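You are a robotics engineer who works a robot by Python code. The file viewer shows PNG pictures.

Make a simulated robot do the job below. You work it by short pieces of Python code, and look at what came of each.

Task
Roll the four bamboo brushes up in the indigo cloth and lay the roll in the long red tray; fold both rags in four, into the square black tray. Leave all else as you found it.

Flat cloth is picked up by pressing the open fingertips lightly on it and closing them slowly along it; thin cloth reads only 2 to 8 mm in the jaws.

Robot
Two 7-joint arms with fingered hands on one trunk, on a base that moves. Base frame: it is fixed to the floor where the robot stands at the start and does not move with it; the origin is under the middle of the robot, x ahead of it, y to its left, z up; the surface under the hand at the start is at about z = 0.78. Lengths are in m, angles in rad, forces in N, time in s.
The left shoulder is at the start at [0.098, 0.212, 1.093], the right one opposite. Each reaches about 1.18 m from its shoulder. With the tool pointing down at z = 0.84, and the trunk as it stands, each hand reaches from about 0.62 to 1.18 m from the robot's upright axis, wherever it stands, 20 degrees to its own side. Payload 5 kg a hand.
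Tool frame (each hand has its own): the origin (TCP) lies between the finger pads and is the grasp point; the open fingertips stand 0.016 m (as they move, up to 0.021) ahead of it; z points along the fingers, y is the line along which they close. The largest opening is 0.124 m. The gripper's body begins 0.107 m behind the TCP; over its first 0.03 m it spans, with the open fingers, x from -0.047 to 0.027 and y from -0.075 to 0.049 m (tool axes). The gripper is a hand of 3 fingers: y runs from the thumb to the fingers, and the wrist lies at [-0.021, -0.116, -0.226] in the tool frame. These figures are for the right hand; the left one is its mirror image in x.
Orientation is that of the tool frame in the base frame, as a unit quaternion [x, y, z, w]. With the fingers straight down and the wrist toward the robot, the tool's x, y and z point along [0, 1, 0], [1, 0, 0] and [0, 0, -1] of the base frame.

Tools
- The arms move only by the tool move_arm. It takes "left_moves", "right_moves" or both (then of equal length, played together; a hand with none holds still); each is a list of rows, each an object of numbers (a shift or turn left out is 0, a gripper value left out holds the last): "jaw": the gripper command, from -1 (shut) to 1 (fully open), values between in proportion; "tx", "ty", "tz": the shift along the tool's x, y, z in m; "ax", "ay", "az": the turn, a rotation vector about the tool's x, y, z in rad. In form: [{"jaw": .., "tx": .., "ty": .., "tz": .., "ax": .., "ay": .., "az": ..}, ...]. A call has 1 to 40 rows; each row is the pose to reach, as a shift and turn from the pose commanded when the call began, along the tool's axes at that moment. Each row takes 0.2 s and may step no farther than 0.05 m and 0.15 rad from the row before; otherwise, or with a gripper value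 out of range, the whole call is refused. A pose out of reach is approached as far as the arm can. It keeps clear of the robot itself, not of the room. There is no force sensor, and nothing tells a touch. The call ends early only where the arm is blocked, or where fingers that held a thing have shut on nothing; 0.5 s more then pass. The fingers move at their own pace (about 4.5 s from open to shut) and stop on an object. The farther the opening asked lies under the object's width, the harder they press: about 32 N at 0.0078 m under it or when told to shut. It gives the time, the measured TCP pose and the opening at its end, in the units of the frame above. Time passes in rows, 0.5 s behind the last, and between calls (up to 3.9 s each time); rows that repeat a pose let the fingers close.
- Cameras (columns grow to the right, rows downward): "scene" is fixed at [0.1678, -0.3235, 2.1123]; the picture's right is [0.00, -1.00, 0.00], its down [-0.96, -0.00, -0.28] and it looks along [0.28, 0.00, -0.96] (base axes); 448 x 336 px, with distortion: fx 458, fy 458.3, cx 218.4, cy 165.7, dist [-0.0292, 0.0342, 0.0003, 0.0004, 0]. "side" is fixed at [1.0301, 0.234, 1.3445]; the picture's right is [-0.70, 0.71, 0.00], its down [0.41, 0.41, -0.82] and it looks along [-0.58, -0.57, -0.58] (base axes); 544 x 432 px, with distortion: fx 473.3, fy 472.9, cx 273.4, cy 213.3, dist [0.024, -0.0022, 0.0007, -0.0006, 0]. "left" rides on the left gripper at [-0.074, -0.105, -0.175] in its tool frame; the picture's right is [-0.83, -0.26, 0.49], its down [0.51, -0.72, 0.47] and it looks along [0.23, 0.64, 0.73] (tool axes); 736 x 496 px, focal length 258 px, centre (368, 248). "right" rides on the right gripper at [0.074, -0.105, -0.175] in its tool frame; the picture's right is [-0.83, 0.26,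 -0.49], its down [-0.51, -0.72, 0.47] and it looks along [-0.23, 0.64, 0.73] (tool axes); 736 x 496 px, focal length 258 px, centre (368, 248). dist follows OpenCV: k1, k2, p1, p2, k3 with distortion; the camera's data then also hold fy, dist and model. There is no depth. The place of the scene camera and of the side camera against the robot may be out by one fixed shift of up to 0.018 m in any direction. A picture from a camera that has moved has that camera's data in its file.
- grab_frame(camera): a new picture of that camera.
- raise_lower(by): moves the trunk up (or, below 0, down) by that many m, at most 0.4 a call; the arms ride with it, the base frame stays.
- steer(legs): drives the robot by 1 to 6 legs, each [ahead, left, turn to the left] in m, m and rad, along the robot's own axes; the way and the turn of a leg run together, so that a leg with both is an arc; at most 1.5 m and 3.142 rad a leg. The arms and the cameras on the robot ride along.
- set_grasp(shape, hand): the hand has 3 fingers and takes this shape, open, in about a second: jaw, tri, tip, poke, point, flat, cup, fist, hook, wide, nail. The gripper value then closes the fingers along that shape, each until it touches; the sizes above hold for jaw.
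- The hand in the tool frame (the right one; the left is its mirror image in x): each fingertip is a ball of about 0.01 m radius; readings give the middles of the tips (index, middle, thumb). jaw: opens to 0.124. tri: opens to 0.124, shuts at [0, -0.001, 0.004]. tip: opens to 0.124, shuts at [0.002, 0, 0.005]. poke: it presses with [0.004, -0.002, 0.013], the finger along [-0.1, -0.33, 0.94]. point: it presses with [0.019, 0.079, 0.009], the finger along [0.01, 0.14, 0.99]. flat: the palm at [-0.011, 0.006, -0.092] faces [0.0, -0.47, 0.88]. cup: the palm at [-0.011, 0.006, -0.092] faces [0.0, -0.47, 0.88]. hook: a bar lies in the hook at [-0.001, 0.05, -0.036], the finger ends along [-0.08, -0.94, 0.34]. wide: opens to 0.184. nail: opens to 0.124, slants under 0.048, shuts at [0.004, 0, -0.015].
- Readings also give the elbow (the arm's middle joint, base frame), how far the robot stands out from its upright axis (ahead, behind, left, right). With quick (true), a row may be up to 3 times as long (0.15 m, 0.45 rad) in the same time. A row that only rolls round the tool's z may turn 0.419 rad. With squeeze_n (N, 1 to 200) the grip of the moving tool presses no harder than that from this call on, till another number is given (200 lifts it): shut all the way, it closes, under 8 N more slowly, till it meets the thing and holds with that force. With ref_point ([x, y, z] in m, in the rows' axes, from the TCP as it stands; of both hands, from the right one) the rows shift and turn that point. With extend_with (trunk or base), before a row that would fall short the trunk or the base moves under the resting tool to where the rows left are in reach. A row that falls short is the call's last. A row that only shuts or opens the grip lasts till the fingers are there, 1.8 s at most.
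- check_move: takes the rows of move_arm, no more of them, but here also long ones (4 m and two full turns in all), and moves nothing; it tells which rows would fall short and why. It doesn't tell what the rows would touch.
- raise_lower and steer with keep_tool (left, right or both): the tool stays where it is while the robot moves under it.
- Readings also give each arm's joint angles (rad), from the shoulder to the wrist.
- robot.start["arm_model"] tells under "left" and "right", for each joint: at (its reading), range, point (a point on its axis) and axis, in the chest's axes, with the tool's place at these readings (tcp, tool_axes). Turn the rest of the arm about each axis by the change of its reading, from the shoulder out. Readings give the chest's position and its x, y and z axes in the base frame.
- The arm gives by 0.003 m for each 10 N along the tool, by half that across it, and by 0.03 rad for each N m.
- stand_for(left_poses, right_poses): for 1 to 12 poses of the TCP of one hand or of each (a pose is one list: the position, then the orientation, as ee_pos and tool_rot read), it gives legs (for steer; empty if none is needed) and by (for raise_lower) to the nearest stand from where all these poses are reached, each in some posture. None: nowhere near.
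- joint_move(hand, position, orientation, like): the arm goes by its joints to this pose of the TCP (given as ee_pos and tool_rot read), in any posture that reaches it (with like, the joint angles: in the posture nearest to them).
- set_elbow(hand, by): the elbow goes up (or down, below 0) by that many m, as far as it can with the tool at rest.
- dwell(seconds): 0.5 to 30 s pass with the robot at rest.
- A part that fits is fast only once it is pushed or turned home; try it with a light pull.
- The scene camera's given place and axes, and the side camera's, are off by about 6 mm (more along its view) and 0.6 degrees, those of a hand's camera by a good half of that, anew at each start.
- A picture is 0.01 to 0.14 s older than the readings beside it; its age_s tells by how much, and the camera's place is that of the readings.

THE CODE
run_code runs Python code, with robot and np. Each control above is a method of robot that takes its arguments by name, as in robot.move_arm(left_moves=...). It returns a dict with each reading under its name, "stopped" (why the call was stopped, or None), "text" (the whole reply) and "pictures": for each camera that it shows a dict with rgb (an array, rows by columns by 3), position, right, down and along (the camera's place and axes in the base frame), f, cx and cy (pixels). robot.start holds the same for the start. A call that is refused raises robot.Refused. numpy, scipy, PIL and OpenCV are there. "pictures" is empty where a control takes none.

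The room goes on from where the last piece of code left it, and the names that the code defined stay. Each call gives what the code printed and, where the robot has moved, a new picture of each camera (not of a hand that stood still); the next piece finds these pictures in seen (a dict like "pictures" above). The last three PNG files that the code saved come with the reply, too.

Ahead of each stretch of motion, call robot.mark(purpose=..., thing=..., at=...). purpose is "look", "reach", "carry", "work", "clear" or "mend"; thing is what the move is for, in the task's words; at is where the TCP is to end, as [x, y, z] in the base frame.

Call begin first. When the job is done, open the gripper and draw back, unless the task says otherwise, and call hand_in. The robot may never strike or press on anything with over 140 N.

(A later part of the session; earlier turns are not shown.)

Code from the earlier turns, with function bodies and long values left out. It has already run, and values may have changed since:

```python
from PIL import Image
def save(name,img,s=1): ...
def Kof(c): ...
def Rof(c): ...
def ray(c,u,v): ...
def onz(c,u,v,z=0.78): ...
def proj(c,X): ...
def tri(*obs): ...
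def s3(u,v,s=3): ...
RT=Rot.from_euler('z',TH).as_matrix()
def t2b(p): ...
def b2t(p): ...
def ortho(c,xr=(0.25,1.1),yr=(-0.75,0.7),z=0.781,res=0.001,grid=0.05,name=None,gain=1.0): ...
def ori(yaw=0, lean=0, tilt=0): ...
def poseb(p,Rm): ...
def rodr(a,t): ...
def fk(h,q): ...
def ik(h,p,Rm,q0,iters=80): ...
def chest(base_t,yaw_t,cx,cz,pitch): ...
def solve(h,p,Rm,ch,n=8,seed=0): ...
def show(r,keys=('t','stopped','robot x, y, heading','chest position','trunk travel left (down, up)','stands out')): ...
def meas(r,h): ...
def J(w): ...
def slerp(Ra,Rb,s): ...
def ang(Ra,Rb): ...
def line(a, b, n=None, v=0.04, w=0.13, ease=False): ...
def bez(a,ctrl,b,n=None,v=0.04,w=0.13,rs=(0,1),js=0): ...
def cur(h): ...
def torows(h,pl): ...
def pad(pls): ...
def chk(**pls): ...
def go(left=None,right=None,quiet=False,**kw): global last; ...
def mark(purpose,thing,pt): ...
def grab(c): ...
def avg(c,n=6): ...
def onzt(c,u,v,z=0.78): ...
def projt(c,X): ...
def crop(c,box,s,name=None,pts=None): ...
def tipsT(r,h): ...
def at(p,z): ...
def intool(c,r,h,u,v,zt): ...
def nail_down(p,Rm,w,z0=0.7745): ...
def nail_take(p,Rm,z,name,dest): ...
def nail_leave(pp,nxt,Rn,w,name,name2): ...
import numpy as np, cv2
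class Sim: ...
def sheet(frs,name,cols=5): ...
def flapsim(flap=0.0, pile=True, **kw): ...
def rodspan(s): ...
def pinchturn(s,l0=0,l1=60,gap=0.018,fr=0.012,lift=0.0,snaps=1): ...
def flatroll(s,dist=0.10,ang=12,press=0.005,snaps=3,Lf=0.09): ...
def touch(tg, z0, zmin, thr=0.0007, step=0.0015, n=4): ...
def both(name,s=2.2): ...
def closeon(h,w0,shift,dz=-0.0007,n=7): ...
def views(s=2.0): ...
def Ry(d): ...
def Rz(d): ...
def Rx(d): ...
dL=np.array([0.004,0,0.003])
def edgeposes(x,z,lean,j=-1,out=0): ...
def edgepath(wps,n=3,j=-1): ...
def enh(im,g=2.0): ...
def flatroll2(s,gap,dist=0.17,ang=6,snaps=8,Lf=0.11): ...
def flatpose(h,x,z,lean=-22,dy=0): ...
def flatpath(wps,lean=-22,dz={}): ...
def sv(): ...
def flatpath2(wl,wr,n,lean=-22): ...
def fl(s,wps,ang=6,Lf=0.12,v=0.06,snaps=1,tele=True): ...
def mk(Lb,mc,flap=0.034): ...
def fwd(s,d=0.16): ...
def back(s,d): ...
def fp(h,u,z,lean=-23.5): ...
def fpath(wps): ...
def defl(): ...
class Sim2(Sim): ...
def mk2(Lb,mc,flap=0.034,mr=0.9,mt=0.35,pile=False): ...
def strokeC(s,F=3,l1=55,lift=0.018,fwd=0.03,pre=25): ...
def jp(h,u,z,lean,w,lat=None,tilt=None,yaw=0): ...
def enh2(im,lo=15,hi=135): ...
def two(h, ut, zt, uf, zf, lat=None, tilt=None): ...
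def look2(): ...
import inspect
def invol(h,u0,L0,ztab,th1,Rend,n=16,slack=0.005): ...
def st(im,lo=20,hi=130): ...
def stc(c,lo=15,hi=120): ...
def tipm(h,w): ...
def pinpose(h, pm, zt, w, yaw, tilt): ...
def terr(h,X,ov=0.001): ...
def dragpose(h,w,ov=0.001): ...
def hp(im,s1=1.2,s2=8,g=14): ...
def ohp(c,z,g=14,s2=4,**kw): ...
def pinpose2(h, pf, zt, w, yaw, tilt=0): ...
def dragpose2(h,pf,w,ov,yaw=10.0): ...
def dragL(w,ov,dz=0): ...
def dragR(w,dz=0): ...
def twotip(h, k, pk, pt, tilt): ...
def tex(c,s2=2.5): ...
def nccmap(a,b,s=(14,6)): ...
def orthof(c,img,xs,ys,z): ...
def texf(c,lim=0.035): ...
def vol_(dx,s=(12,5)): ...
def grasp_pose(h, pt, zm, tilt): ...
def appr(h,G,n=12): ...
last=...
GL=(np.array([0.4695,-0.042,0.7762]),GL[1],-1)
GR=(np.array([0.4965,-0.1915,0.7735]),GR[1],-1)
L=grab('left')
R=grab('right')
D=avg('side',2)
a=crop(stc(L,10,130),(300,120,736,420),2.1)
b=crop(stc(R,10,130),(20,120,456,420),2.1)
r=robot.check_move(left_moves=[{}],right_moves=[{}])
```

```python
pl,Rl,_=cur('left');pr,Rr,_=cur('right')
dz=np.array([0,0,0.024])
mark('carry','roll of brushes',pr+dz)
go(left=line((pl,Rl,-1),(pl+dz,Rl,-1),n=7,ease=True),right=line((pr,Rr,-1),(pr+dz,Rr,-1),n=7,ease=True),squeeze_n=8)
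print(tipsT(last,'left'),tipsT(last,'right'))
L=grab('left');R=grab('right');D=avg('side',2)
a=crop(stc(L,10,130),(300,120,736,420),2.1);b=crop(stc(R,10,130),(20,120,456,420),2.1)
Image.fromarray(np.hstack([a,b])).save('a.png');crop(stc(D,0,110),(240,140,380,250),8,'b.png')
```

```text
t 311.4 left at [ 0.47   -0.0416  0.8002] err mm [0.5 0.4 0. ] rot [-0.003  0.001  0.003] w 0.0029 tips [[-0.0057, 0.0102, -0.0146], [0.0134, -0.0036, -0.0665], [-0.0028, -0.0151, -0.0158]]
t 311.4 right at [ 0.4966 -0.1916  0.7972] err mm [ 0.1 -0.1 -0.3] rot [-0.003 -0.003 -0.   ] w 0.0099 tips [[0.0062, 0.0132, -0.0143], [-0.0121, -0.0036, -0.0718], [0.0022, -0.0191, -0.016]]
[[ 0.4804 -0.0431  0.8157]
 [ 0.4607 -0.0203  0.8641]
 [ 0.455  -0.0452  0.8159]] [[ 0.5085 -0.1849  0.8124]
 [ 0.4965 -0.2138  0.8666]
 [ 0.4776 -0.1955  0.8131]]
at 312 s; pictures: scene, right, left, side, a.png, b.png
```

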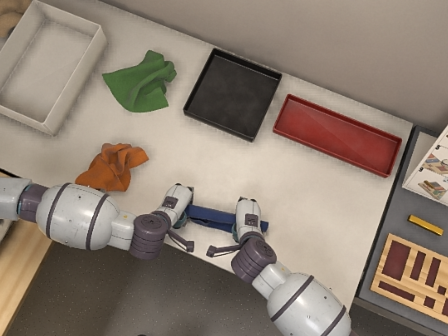

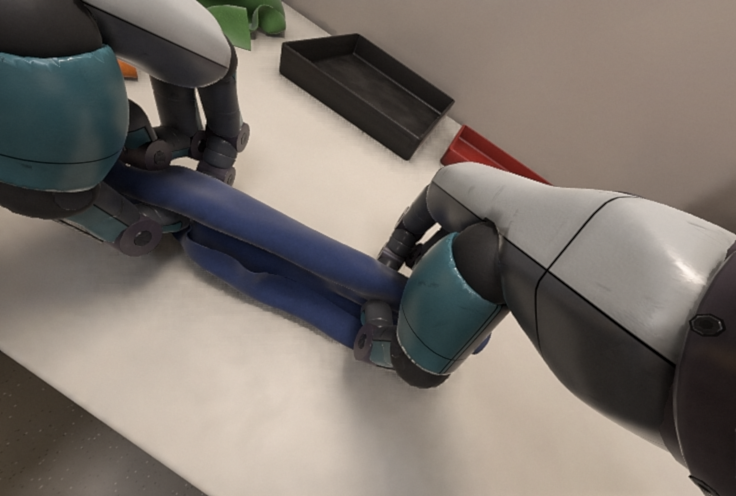

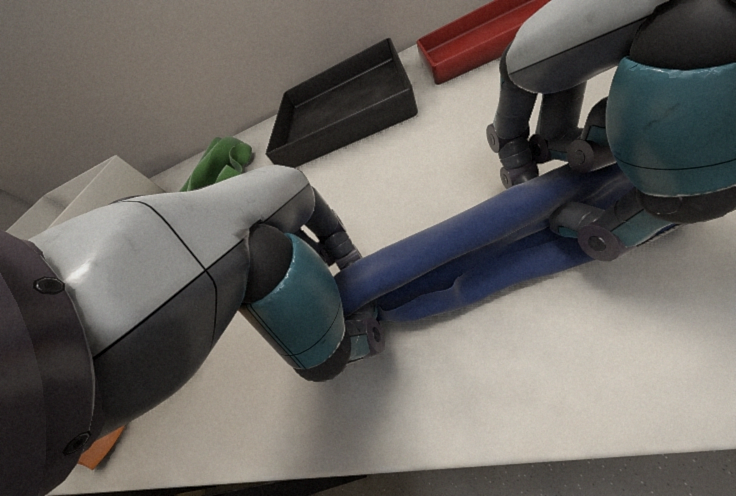

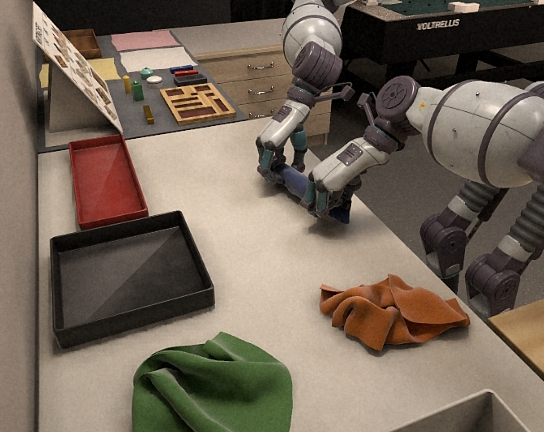

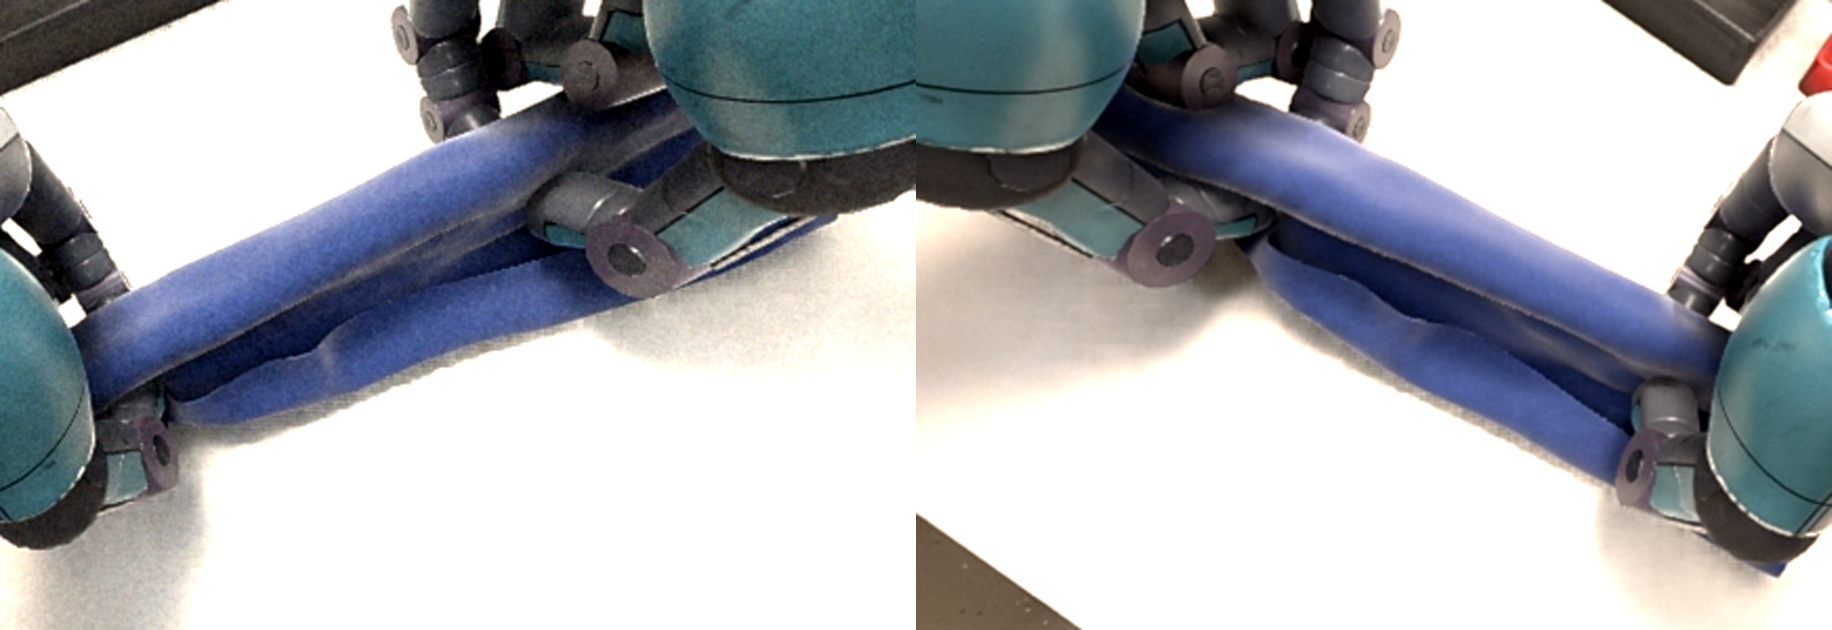

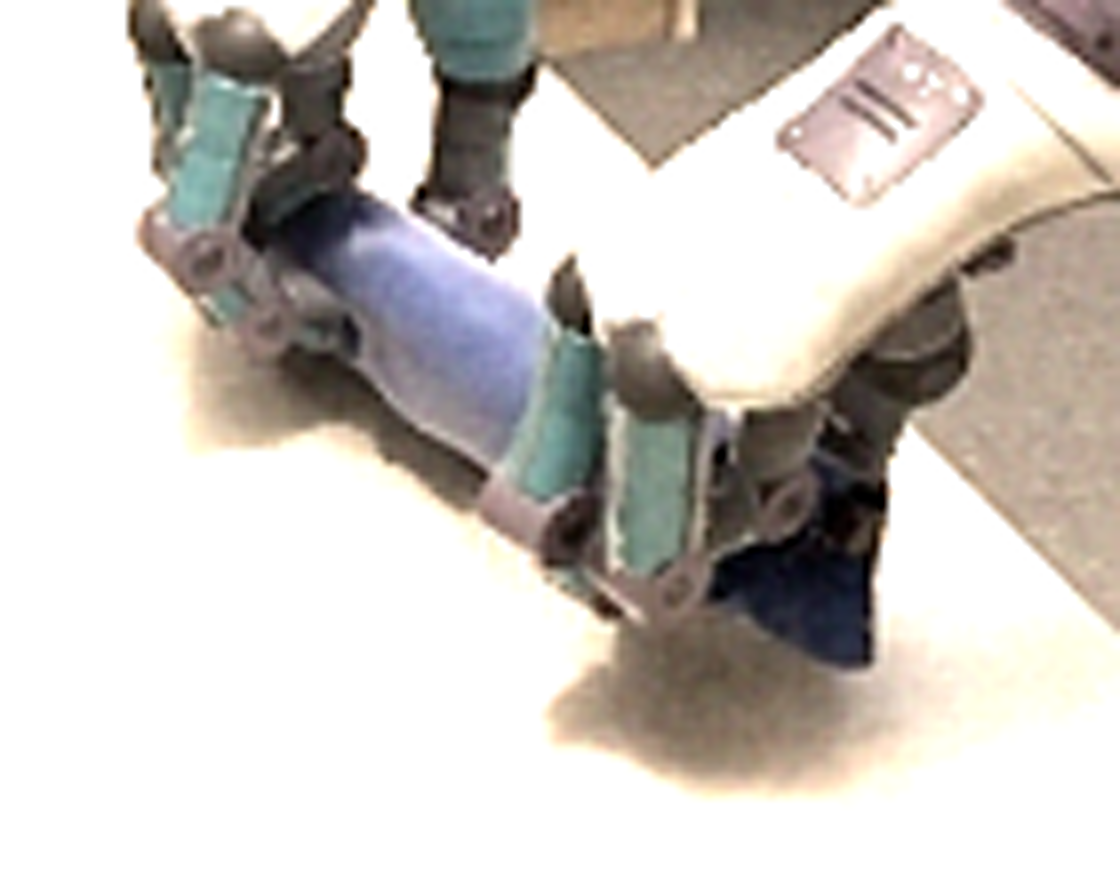

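```python
S=avg('scene',4);D=avg('side',4);L=grab('left')
kw=dict(xr=(0.70,1.02),yr=(-0.62,0.15),res=0.0008,grid=0.05,gain=1.3)
Image.fromarray(np.vstack([ortho(S,z=0.804,**kw),ortho(D,z=0.804,**kw),ortho(L,z=0.807,**kw)])).save('o1.png')
crop(D,(60,120,170,240),7,'b.png')
print(last['text'])
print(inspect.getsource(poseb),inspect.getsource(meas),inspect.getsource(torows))
```

```text
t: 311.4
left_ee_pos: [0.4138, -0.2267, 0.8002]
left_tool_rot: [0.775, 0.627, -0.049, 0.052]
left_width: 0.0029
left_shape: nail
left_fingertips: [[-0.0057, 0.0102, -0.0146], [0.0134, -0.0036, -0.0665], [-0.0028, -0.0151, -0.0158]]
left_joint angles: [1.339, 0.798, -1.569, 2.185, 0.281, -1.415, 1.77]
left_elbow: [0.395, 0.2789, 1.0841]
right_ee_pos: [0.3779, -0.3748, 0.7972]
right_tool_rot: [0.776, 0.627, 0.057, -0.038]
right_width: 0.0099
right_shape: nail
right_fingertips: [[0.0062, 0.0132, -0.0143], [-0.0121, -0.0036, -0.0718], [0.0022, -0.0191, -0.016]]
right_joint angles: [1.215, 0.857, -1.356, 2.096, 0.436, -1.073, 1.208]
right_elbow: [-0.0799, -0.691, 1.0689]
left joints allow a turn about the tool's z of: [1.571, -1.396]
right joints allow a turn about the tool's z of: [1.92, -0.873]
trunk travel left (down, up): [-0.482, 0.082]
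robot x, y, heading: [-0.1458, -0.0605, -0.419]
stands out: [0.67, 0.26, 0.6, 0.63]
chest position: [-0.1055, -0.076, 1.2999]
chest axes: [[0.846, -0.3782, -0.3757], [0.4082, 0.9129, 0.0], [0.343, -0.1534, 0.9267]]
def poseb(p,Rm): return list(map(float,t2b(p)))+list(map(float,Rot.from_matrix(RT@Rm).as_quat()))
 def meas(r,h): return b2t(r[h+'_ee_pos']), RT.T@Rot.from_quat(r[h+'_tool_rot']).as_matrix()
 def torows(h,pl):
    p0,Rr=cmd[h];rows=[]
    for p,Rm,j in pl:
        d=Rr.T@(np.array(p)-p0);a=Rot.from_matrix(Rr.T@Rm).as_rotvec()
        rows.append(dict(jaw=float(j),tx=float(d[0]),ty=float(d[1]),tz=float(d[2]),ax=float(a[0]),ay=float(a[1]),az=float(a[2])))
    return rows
at 318 s; pictures: o1.png, b.png
```

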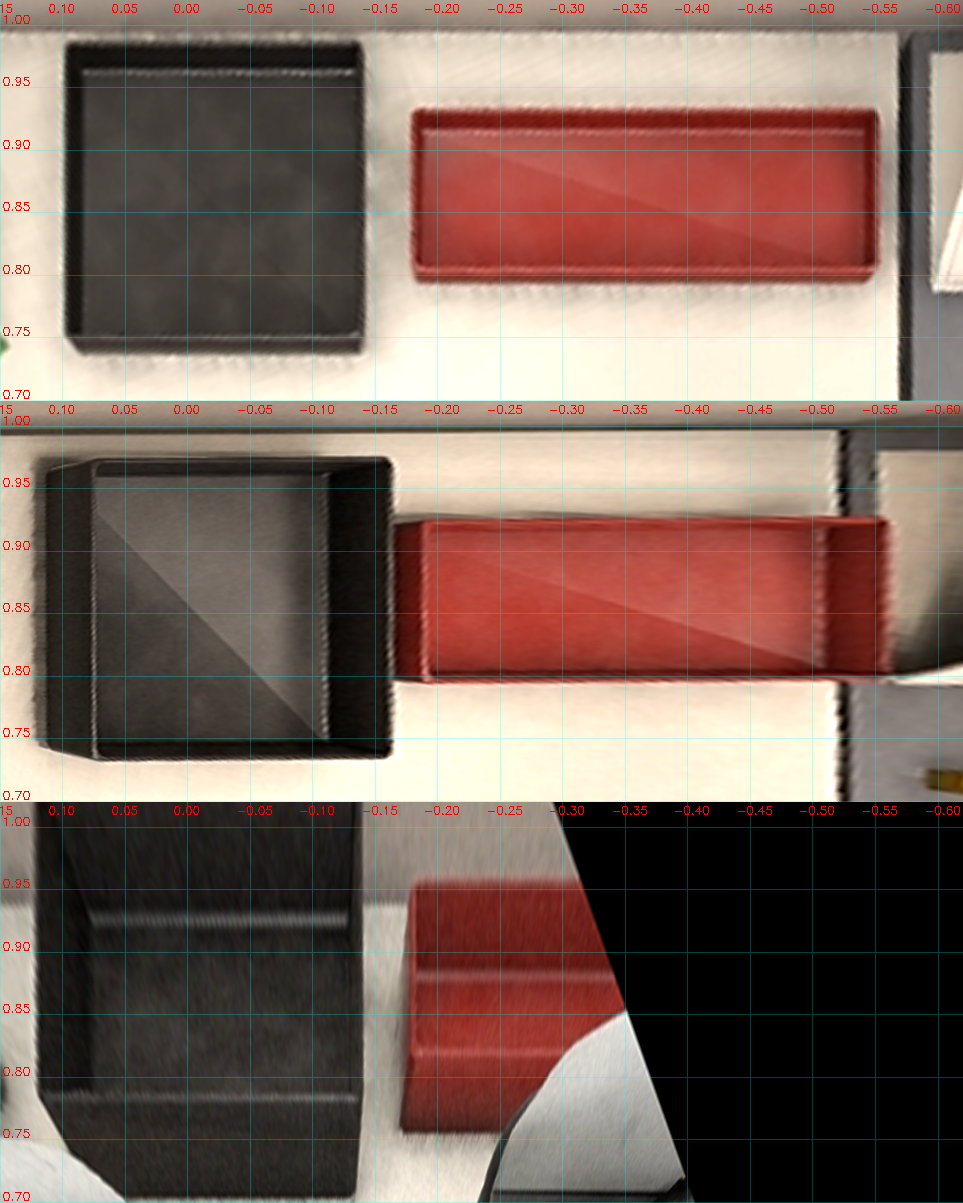

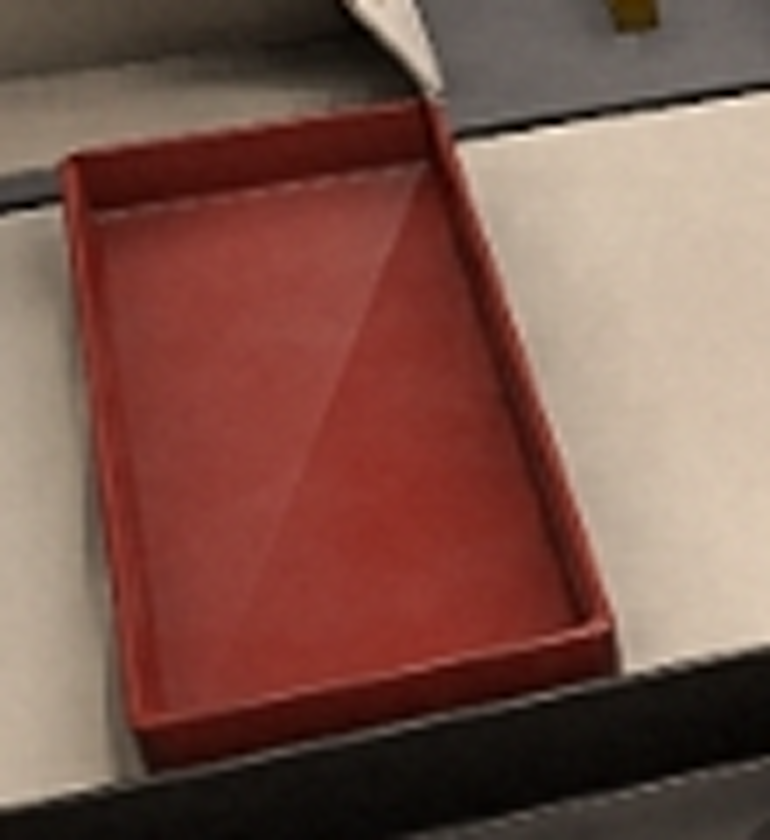

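```python
pr,Rr=meas(last,'right')
def intool(c,u,v,xpl,p,Rm):
    o,d=ray(c,u,v);o=Rm.T@(b2t(o)-dL-p);d=Rm.T@(RT.T@d);t=(xpl-o[0])/d[0];return o+t*d
for nm,(u,v),xp in(('thumb IP',(625,257),0.016),('IP low',(650,296),0.016),('IP top',(600,220),0.016),('DIP',(432,120),0.016),('DIP top',(425,100),0.016),('PIP',(402,33),0.017),('PIP top',(397,6),0.017),('midDIP',(583,75),-0.002),('midPIP',(497,55),-0.002)):
    print(nm,intool(L,300+u/2.1-0.5,120+v/2.1-0.5,xp,pr,Rr).round(4))
print(b2t(L['position']))
cp=b2t(L['position'])
f=lambda X,z:cp[0]+(X-cp[0])*(cp[2]-z)/(cp[2]-0.807)
print('near bottom',f(0.755,0.782),'far floor',[f(0.881,z) for z in(0.784,0.786)])
for z in(0.807,0.811,0.815):print(z,'near rim',f(0.820,z),'far rim',f(0.958,z))
# rim corners from scene and side
print(projt(S,[[0.80,-0.18,0.81],[0.93,-0.18,0.81],[0.8,-0.55,0.81]]))
crop(S,(265,85,410,185),8,'a.png')
```

```text
thumb IP [ 0.016  -0.0469 -0.0315]
IP low [ 0.016  -0.0568 -0.027 ]
IP top [ 0.016  -0.037  -0.0358]
DIP [ 0.016   0.032  -0.0219]
DIP top [ 0.016   0.0376 -0.0272]
PIP [ 0.017   0.0543 -0.0458]
PIP top [ 0.017   0.059  -0.0537]
midDIP [-0.002  -0.0018 -0.0519]
midPIP [-0.002   0.0298 -0.0418]
[ 0.3732 -0.1114  0.9798]
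near bottom 0.8102398351407856 far floor [np.float64(0.9485914816628561), np.float64(0.9427139615182599)]
0.807 near rim 0.82 far rim 0.958
0.811 near rim 0.8096569967478446 far rim 0.9444625523034001
0.815 near rim 0.7993139934956897 far rim 0.9309251046068008
[[272.2323 128.8301]
 [287.8007  92.8921]
 [388.609  176.3834]]
at 318 s; pictures: a.png
```

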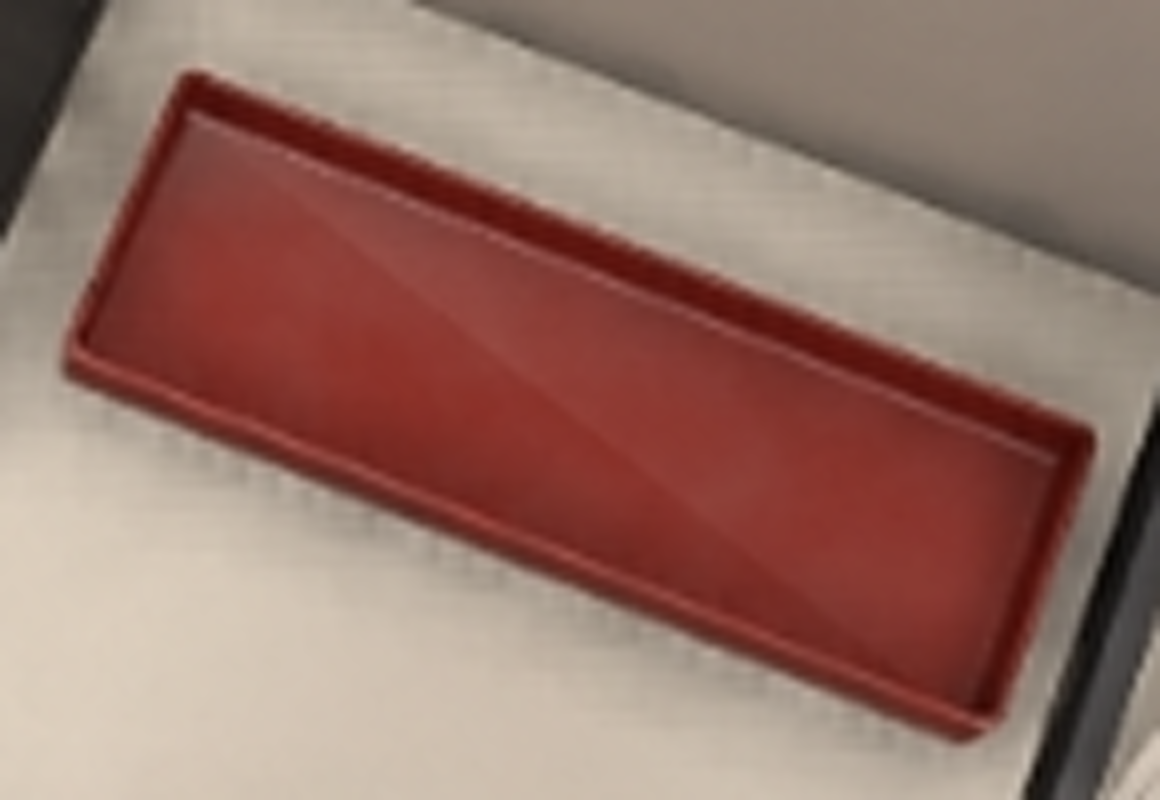

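```python
def rigid(P0,c0,c1,Rd,n,ctrl=None,rs=(0,1)):
    # carry both hands rigidly: centre from c0 to c1, turning by Rd
    I=np.eye(3);path=bez((c0,I,-1),ctrl or [(c0+c1)/2],(c1,Rd,-1),n=n,rs=rs)
    return {h:[(c+Q@(P0[h][0]-c0),Q@P0[h][1],P0[h][2]) for c,Q,_ in path] for h in P0}
P0={h:cur(h) for h in('left','right')};c0=(P0['left'][0]+P0['right'][0])/2
c1=np.array([0.60,-0.105,0.885])
pp=rigid(P0,c0,c1,Rz(-11),12,[at(c0,0.885)])
fin=rigid(P0,c0,np.array([0.885,-0.347,0.80]),Rz(-11),2)
print(robot.stand_for(left_poses=[poseb(*fin['left'][-1][:2])],right_poses=[poseb(*fin['right'][-1][:2])])['text'])
mark('carry','roll of brushes',np.array([0.86,-0.42,0.80]))
go(left=pp['left'],right=pp['right'],squeeze_n=8)
L=grab('left');R=grab('right');D=avg('side',2)
a=crop(stc(L,10,130),(300,120,736,420),2.1);b=crop(stc(R,10,130),(20,120,456,420),2.1)
Image.fromarray(np.hstack([a,b])).save('a.png');crop(stc(D,0,130),(190,110,340,230),7,'b.png')
```

```text
legs: [[0.15, 0.0, 0.0]]
by: -0.1
t 325.1 left at [ 0.6018 -0.0288  0.8866] err mm [0.7 0.2 0.3] rot [-0.    -0.002 -0.002] w 0.0 tips [[-0.0063, 0.0092, -0.0129], [0.0121, -0.0016, -0.0709], [-0.0015, -0.0132, -0.0151]]
t 325.1 right at [ 0.5991 -0.1805  0.8833] err mm [ 0.1  0.4 -0.3] rot [0.001 0.006 0.003] w 0.0001 tips [[0.0067, 0.0077, -0.0149], [-0.0122, -0.0031, -0.0715], [0.0025, -0.0123, -0.0166]]
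at 326 s; pictures: scene, right, left, side, a.png, b.png
```

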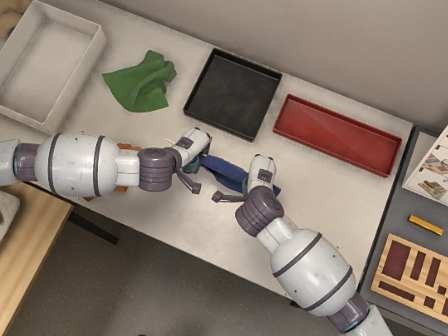

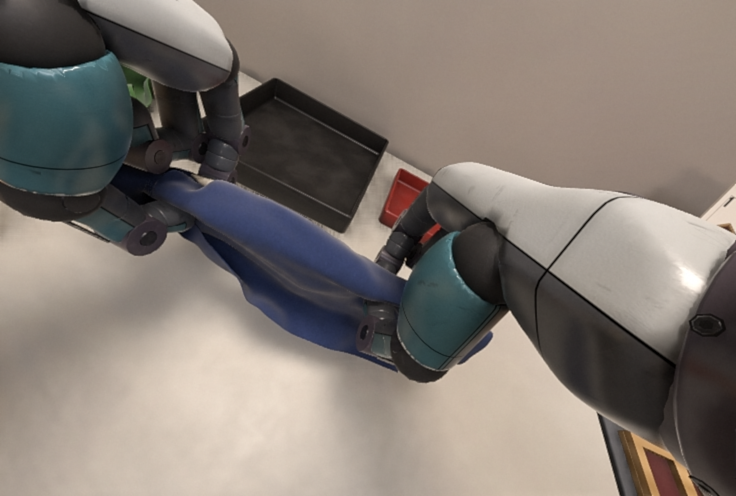

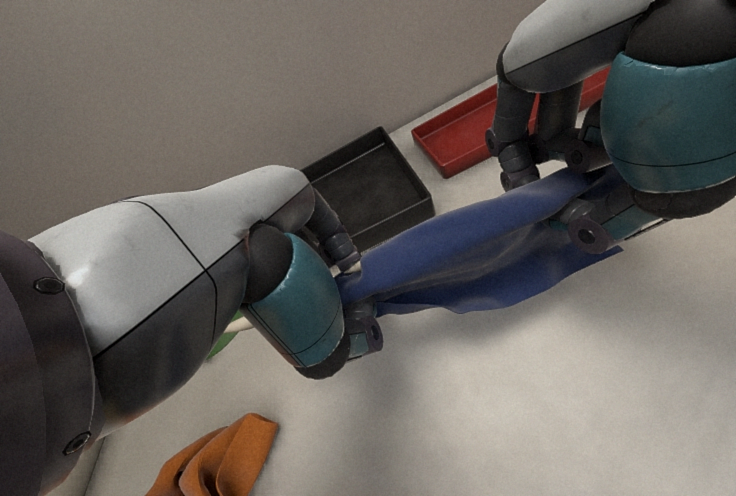

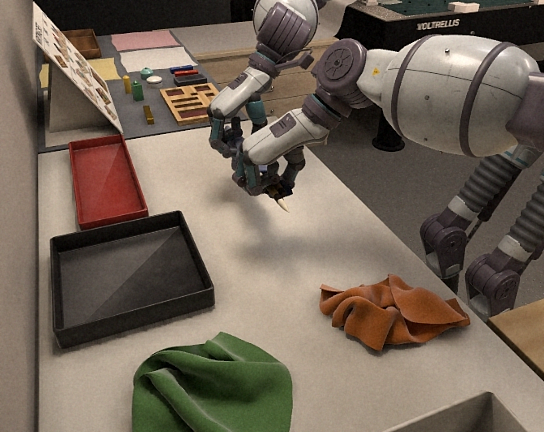

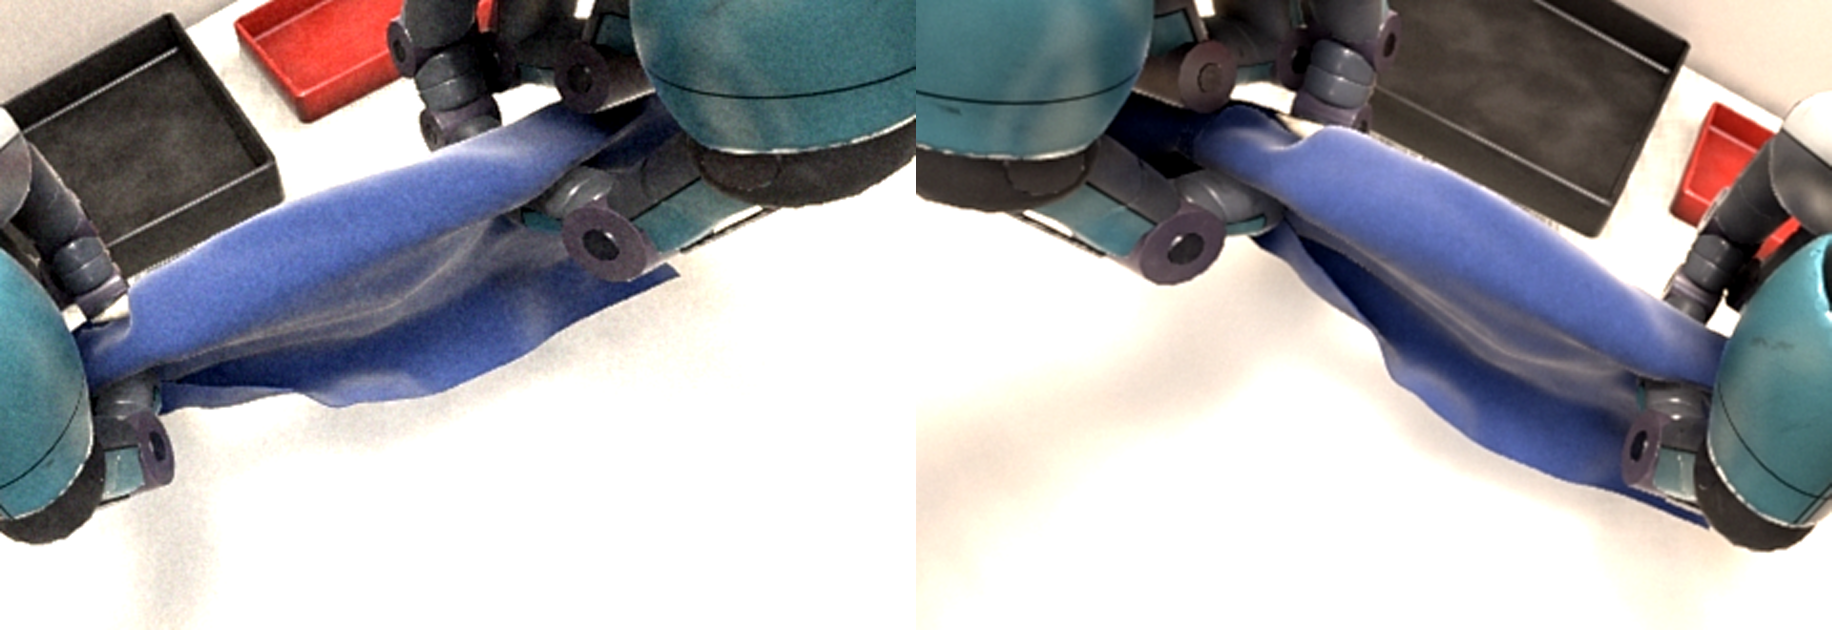

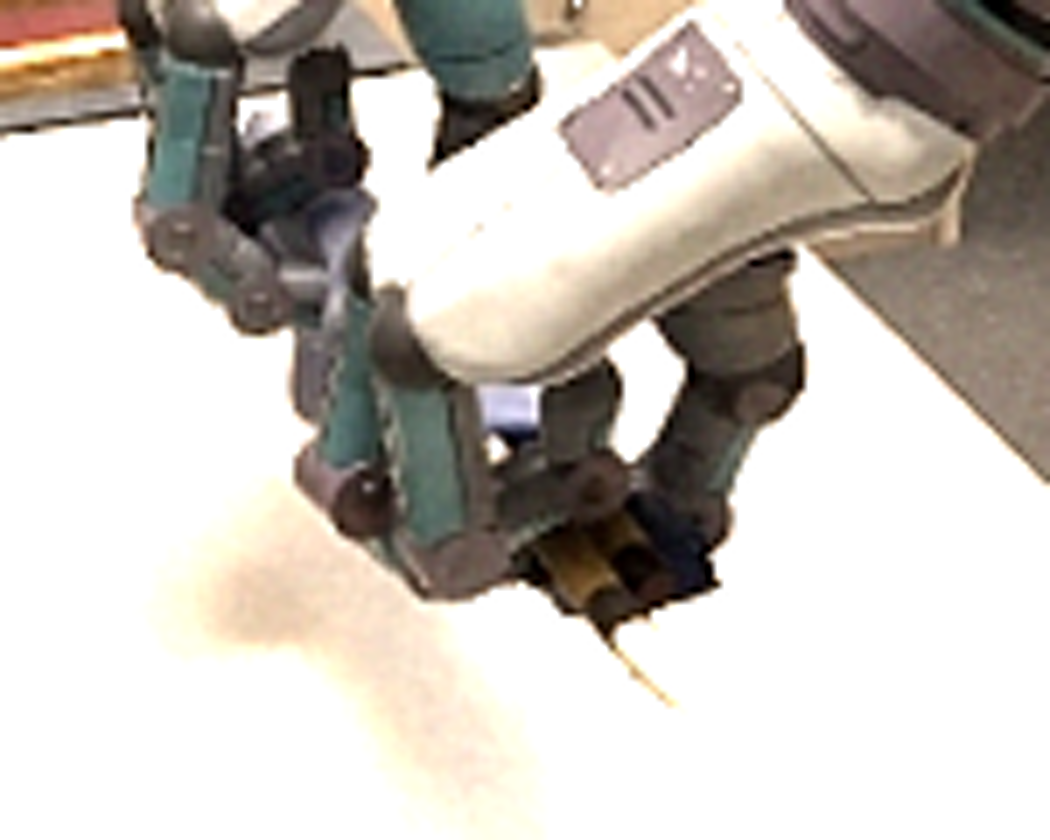

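```python
D=avg('side',6);S=avg('scene',4);L=grab('left');R=grab('right')
crop(D,(225,150,305,222),13,'b.png')
a=crop(S,(165,115,295,215),7);Image.fromarray(a).save('o1.png')
a=crop(L,(195,230,395,390),4.5);b=crop(R,(70,130,270,290),4.5)
Image.fromarray(np.clip(np.hstack([a,b])*1.5,0,255).astype(np.uint8)).save('a.png')
```

```text
at 331 s; pictures: b.png, o1.png, a.png
```

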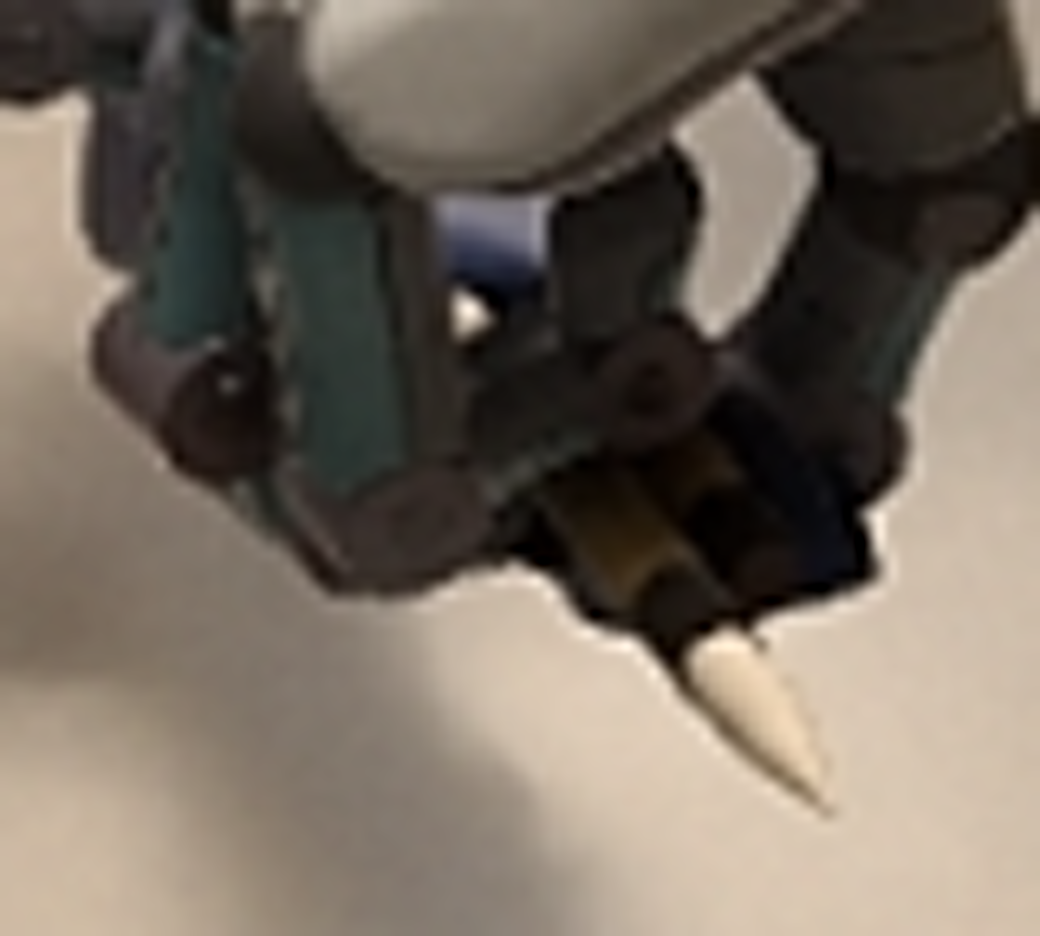

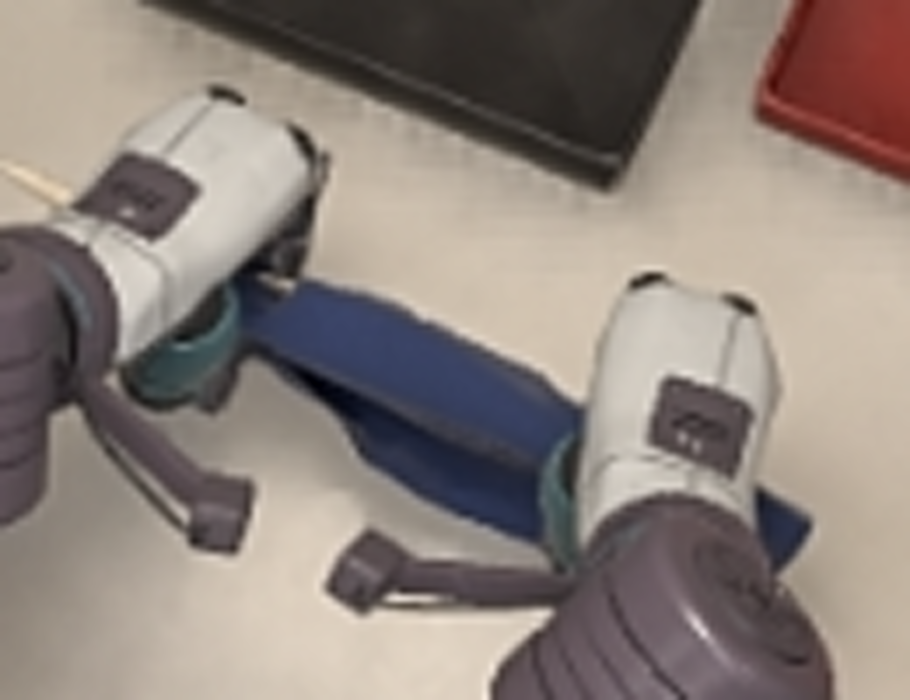

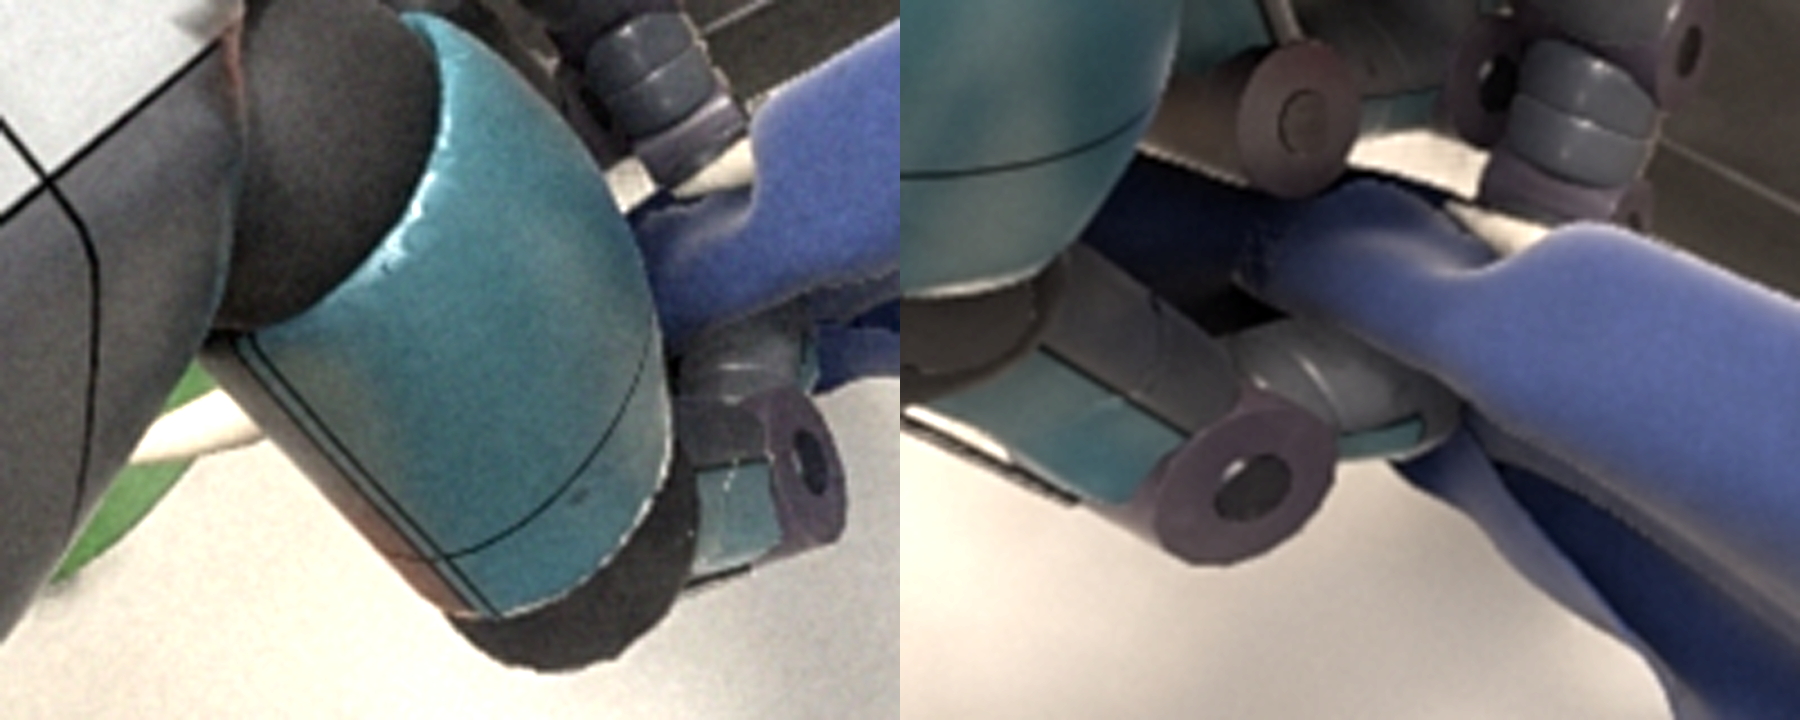

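```python
P0={h:cur(h) for h in('left','right')};c0=(P0['left'][0]+P0['right'][0])/2+[0,0,0.015]
def rp(c,ln,j=-1): 
    Q=Ry(ln);return {h:(np.array(c)+Q@(P0[h][0]-c0),Q@P0[h][1],j) for h in P0}
path=bez((c0,np.eye(3),-1),[[0.66,-0.27,0.90]],(np.array([0.695,-0.335,0.845]),Ry(-25),-1),n=9,v=0.045)
seq=[{h:(c+Q@(P0[h][0]-c0),Q@P0[h][1],-1) for h in P0} for c,Q,_ in path]
for X,z,ln in((0.693,0.835,-25),(0.685,0.826,-25),(0.673,0.819,-24),(0.661,0.813,-20),(0.650,0.807,-14),(0.641,0.802,-7),(0.636,0.798,-2),(0.635,0.7965,0)):
    seq.append(rp([X,-0.335,z],ln))
Lp=[s['left'] for s in seq];Rp=[s['right'] for s in seq]
print(Lp[-1][0],Rp[-1][0],max(np.linalg.norm(a[0]-b[0]) for a,b in zip(Lp,Lp[1:])))
for w in np.linspace(0.013,0.047,8):
    Lp.append((Lp[-1][0],Lp[-1][1],J(w)));Rp.append((Rp[-1][0],Rp[-1][1],J(w)))
mark('mend','roll of brushes, set down to push the brushes back in',Rp[-1][0])
go(left=Lp,right=Rp,squeeze_n=5)
L=grab('left');R=grab('right');D=avg('side',2)
a=crop(stc(L,10,130),(300,120,736,420),2.1);b=crop(stc(R,10,130),(20,120,456,420),2.1)
Image.fromarray(np.hstack([a,b])).save('a.png');crop(D,(130,100,260,210),8,'b.png')
```

```text
[ 0.636  -0.259   0.7828] [ 0.634  -0.411   0.7801] 0.03541530080094881
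t 337.6 left at [ 0.6356 -0.2596  0.783 ] err mm [-0.4 -0.6  0.2] rot [ 0.003 -0.001  0.001] w 0.0465 tips [[-0.0029, 0.0333, -0.0155], [0.0127, -0.0041, -0.0556], [-0.0017, -0.0348, -0.0167]]
t 337.6 right at [ 0.6338 -0.4109  0.7807] err mm [-0.2  0.1  0.6] rot [-0.    -0.     0.001] w 0.0475 tips [[0.0034, 0.0331, -0.0132], [-0.0132, -0.0047, -0.0558], [0.002, -0.0342, -0.0162]]
at 338 s; pictures: scene, right, left, side, a.png, b.png
```

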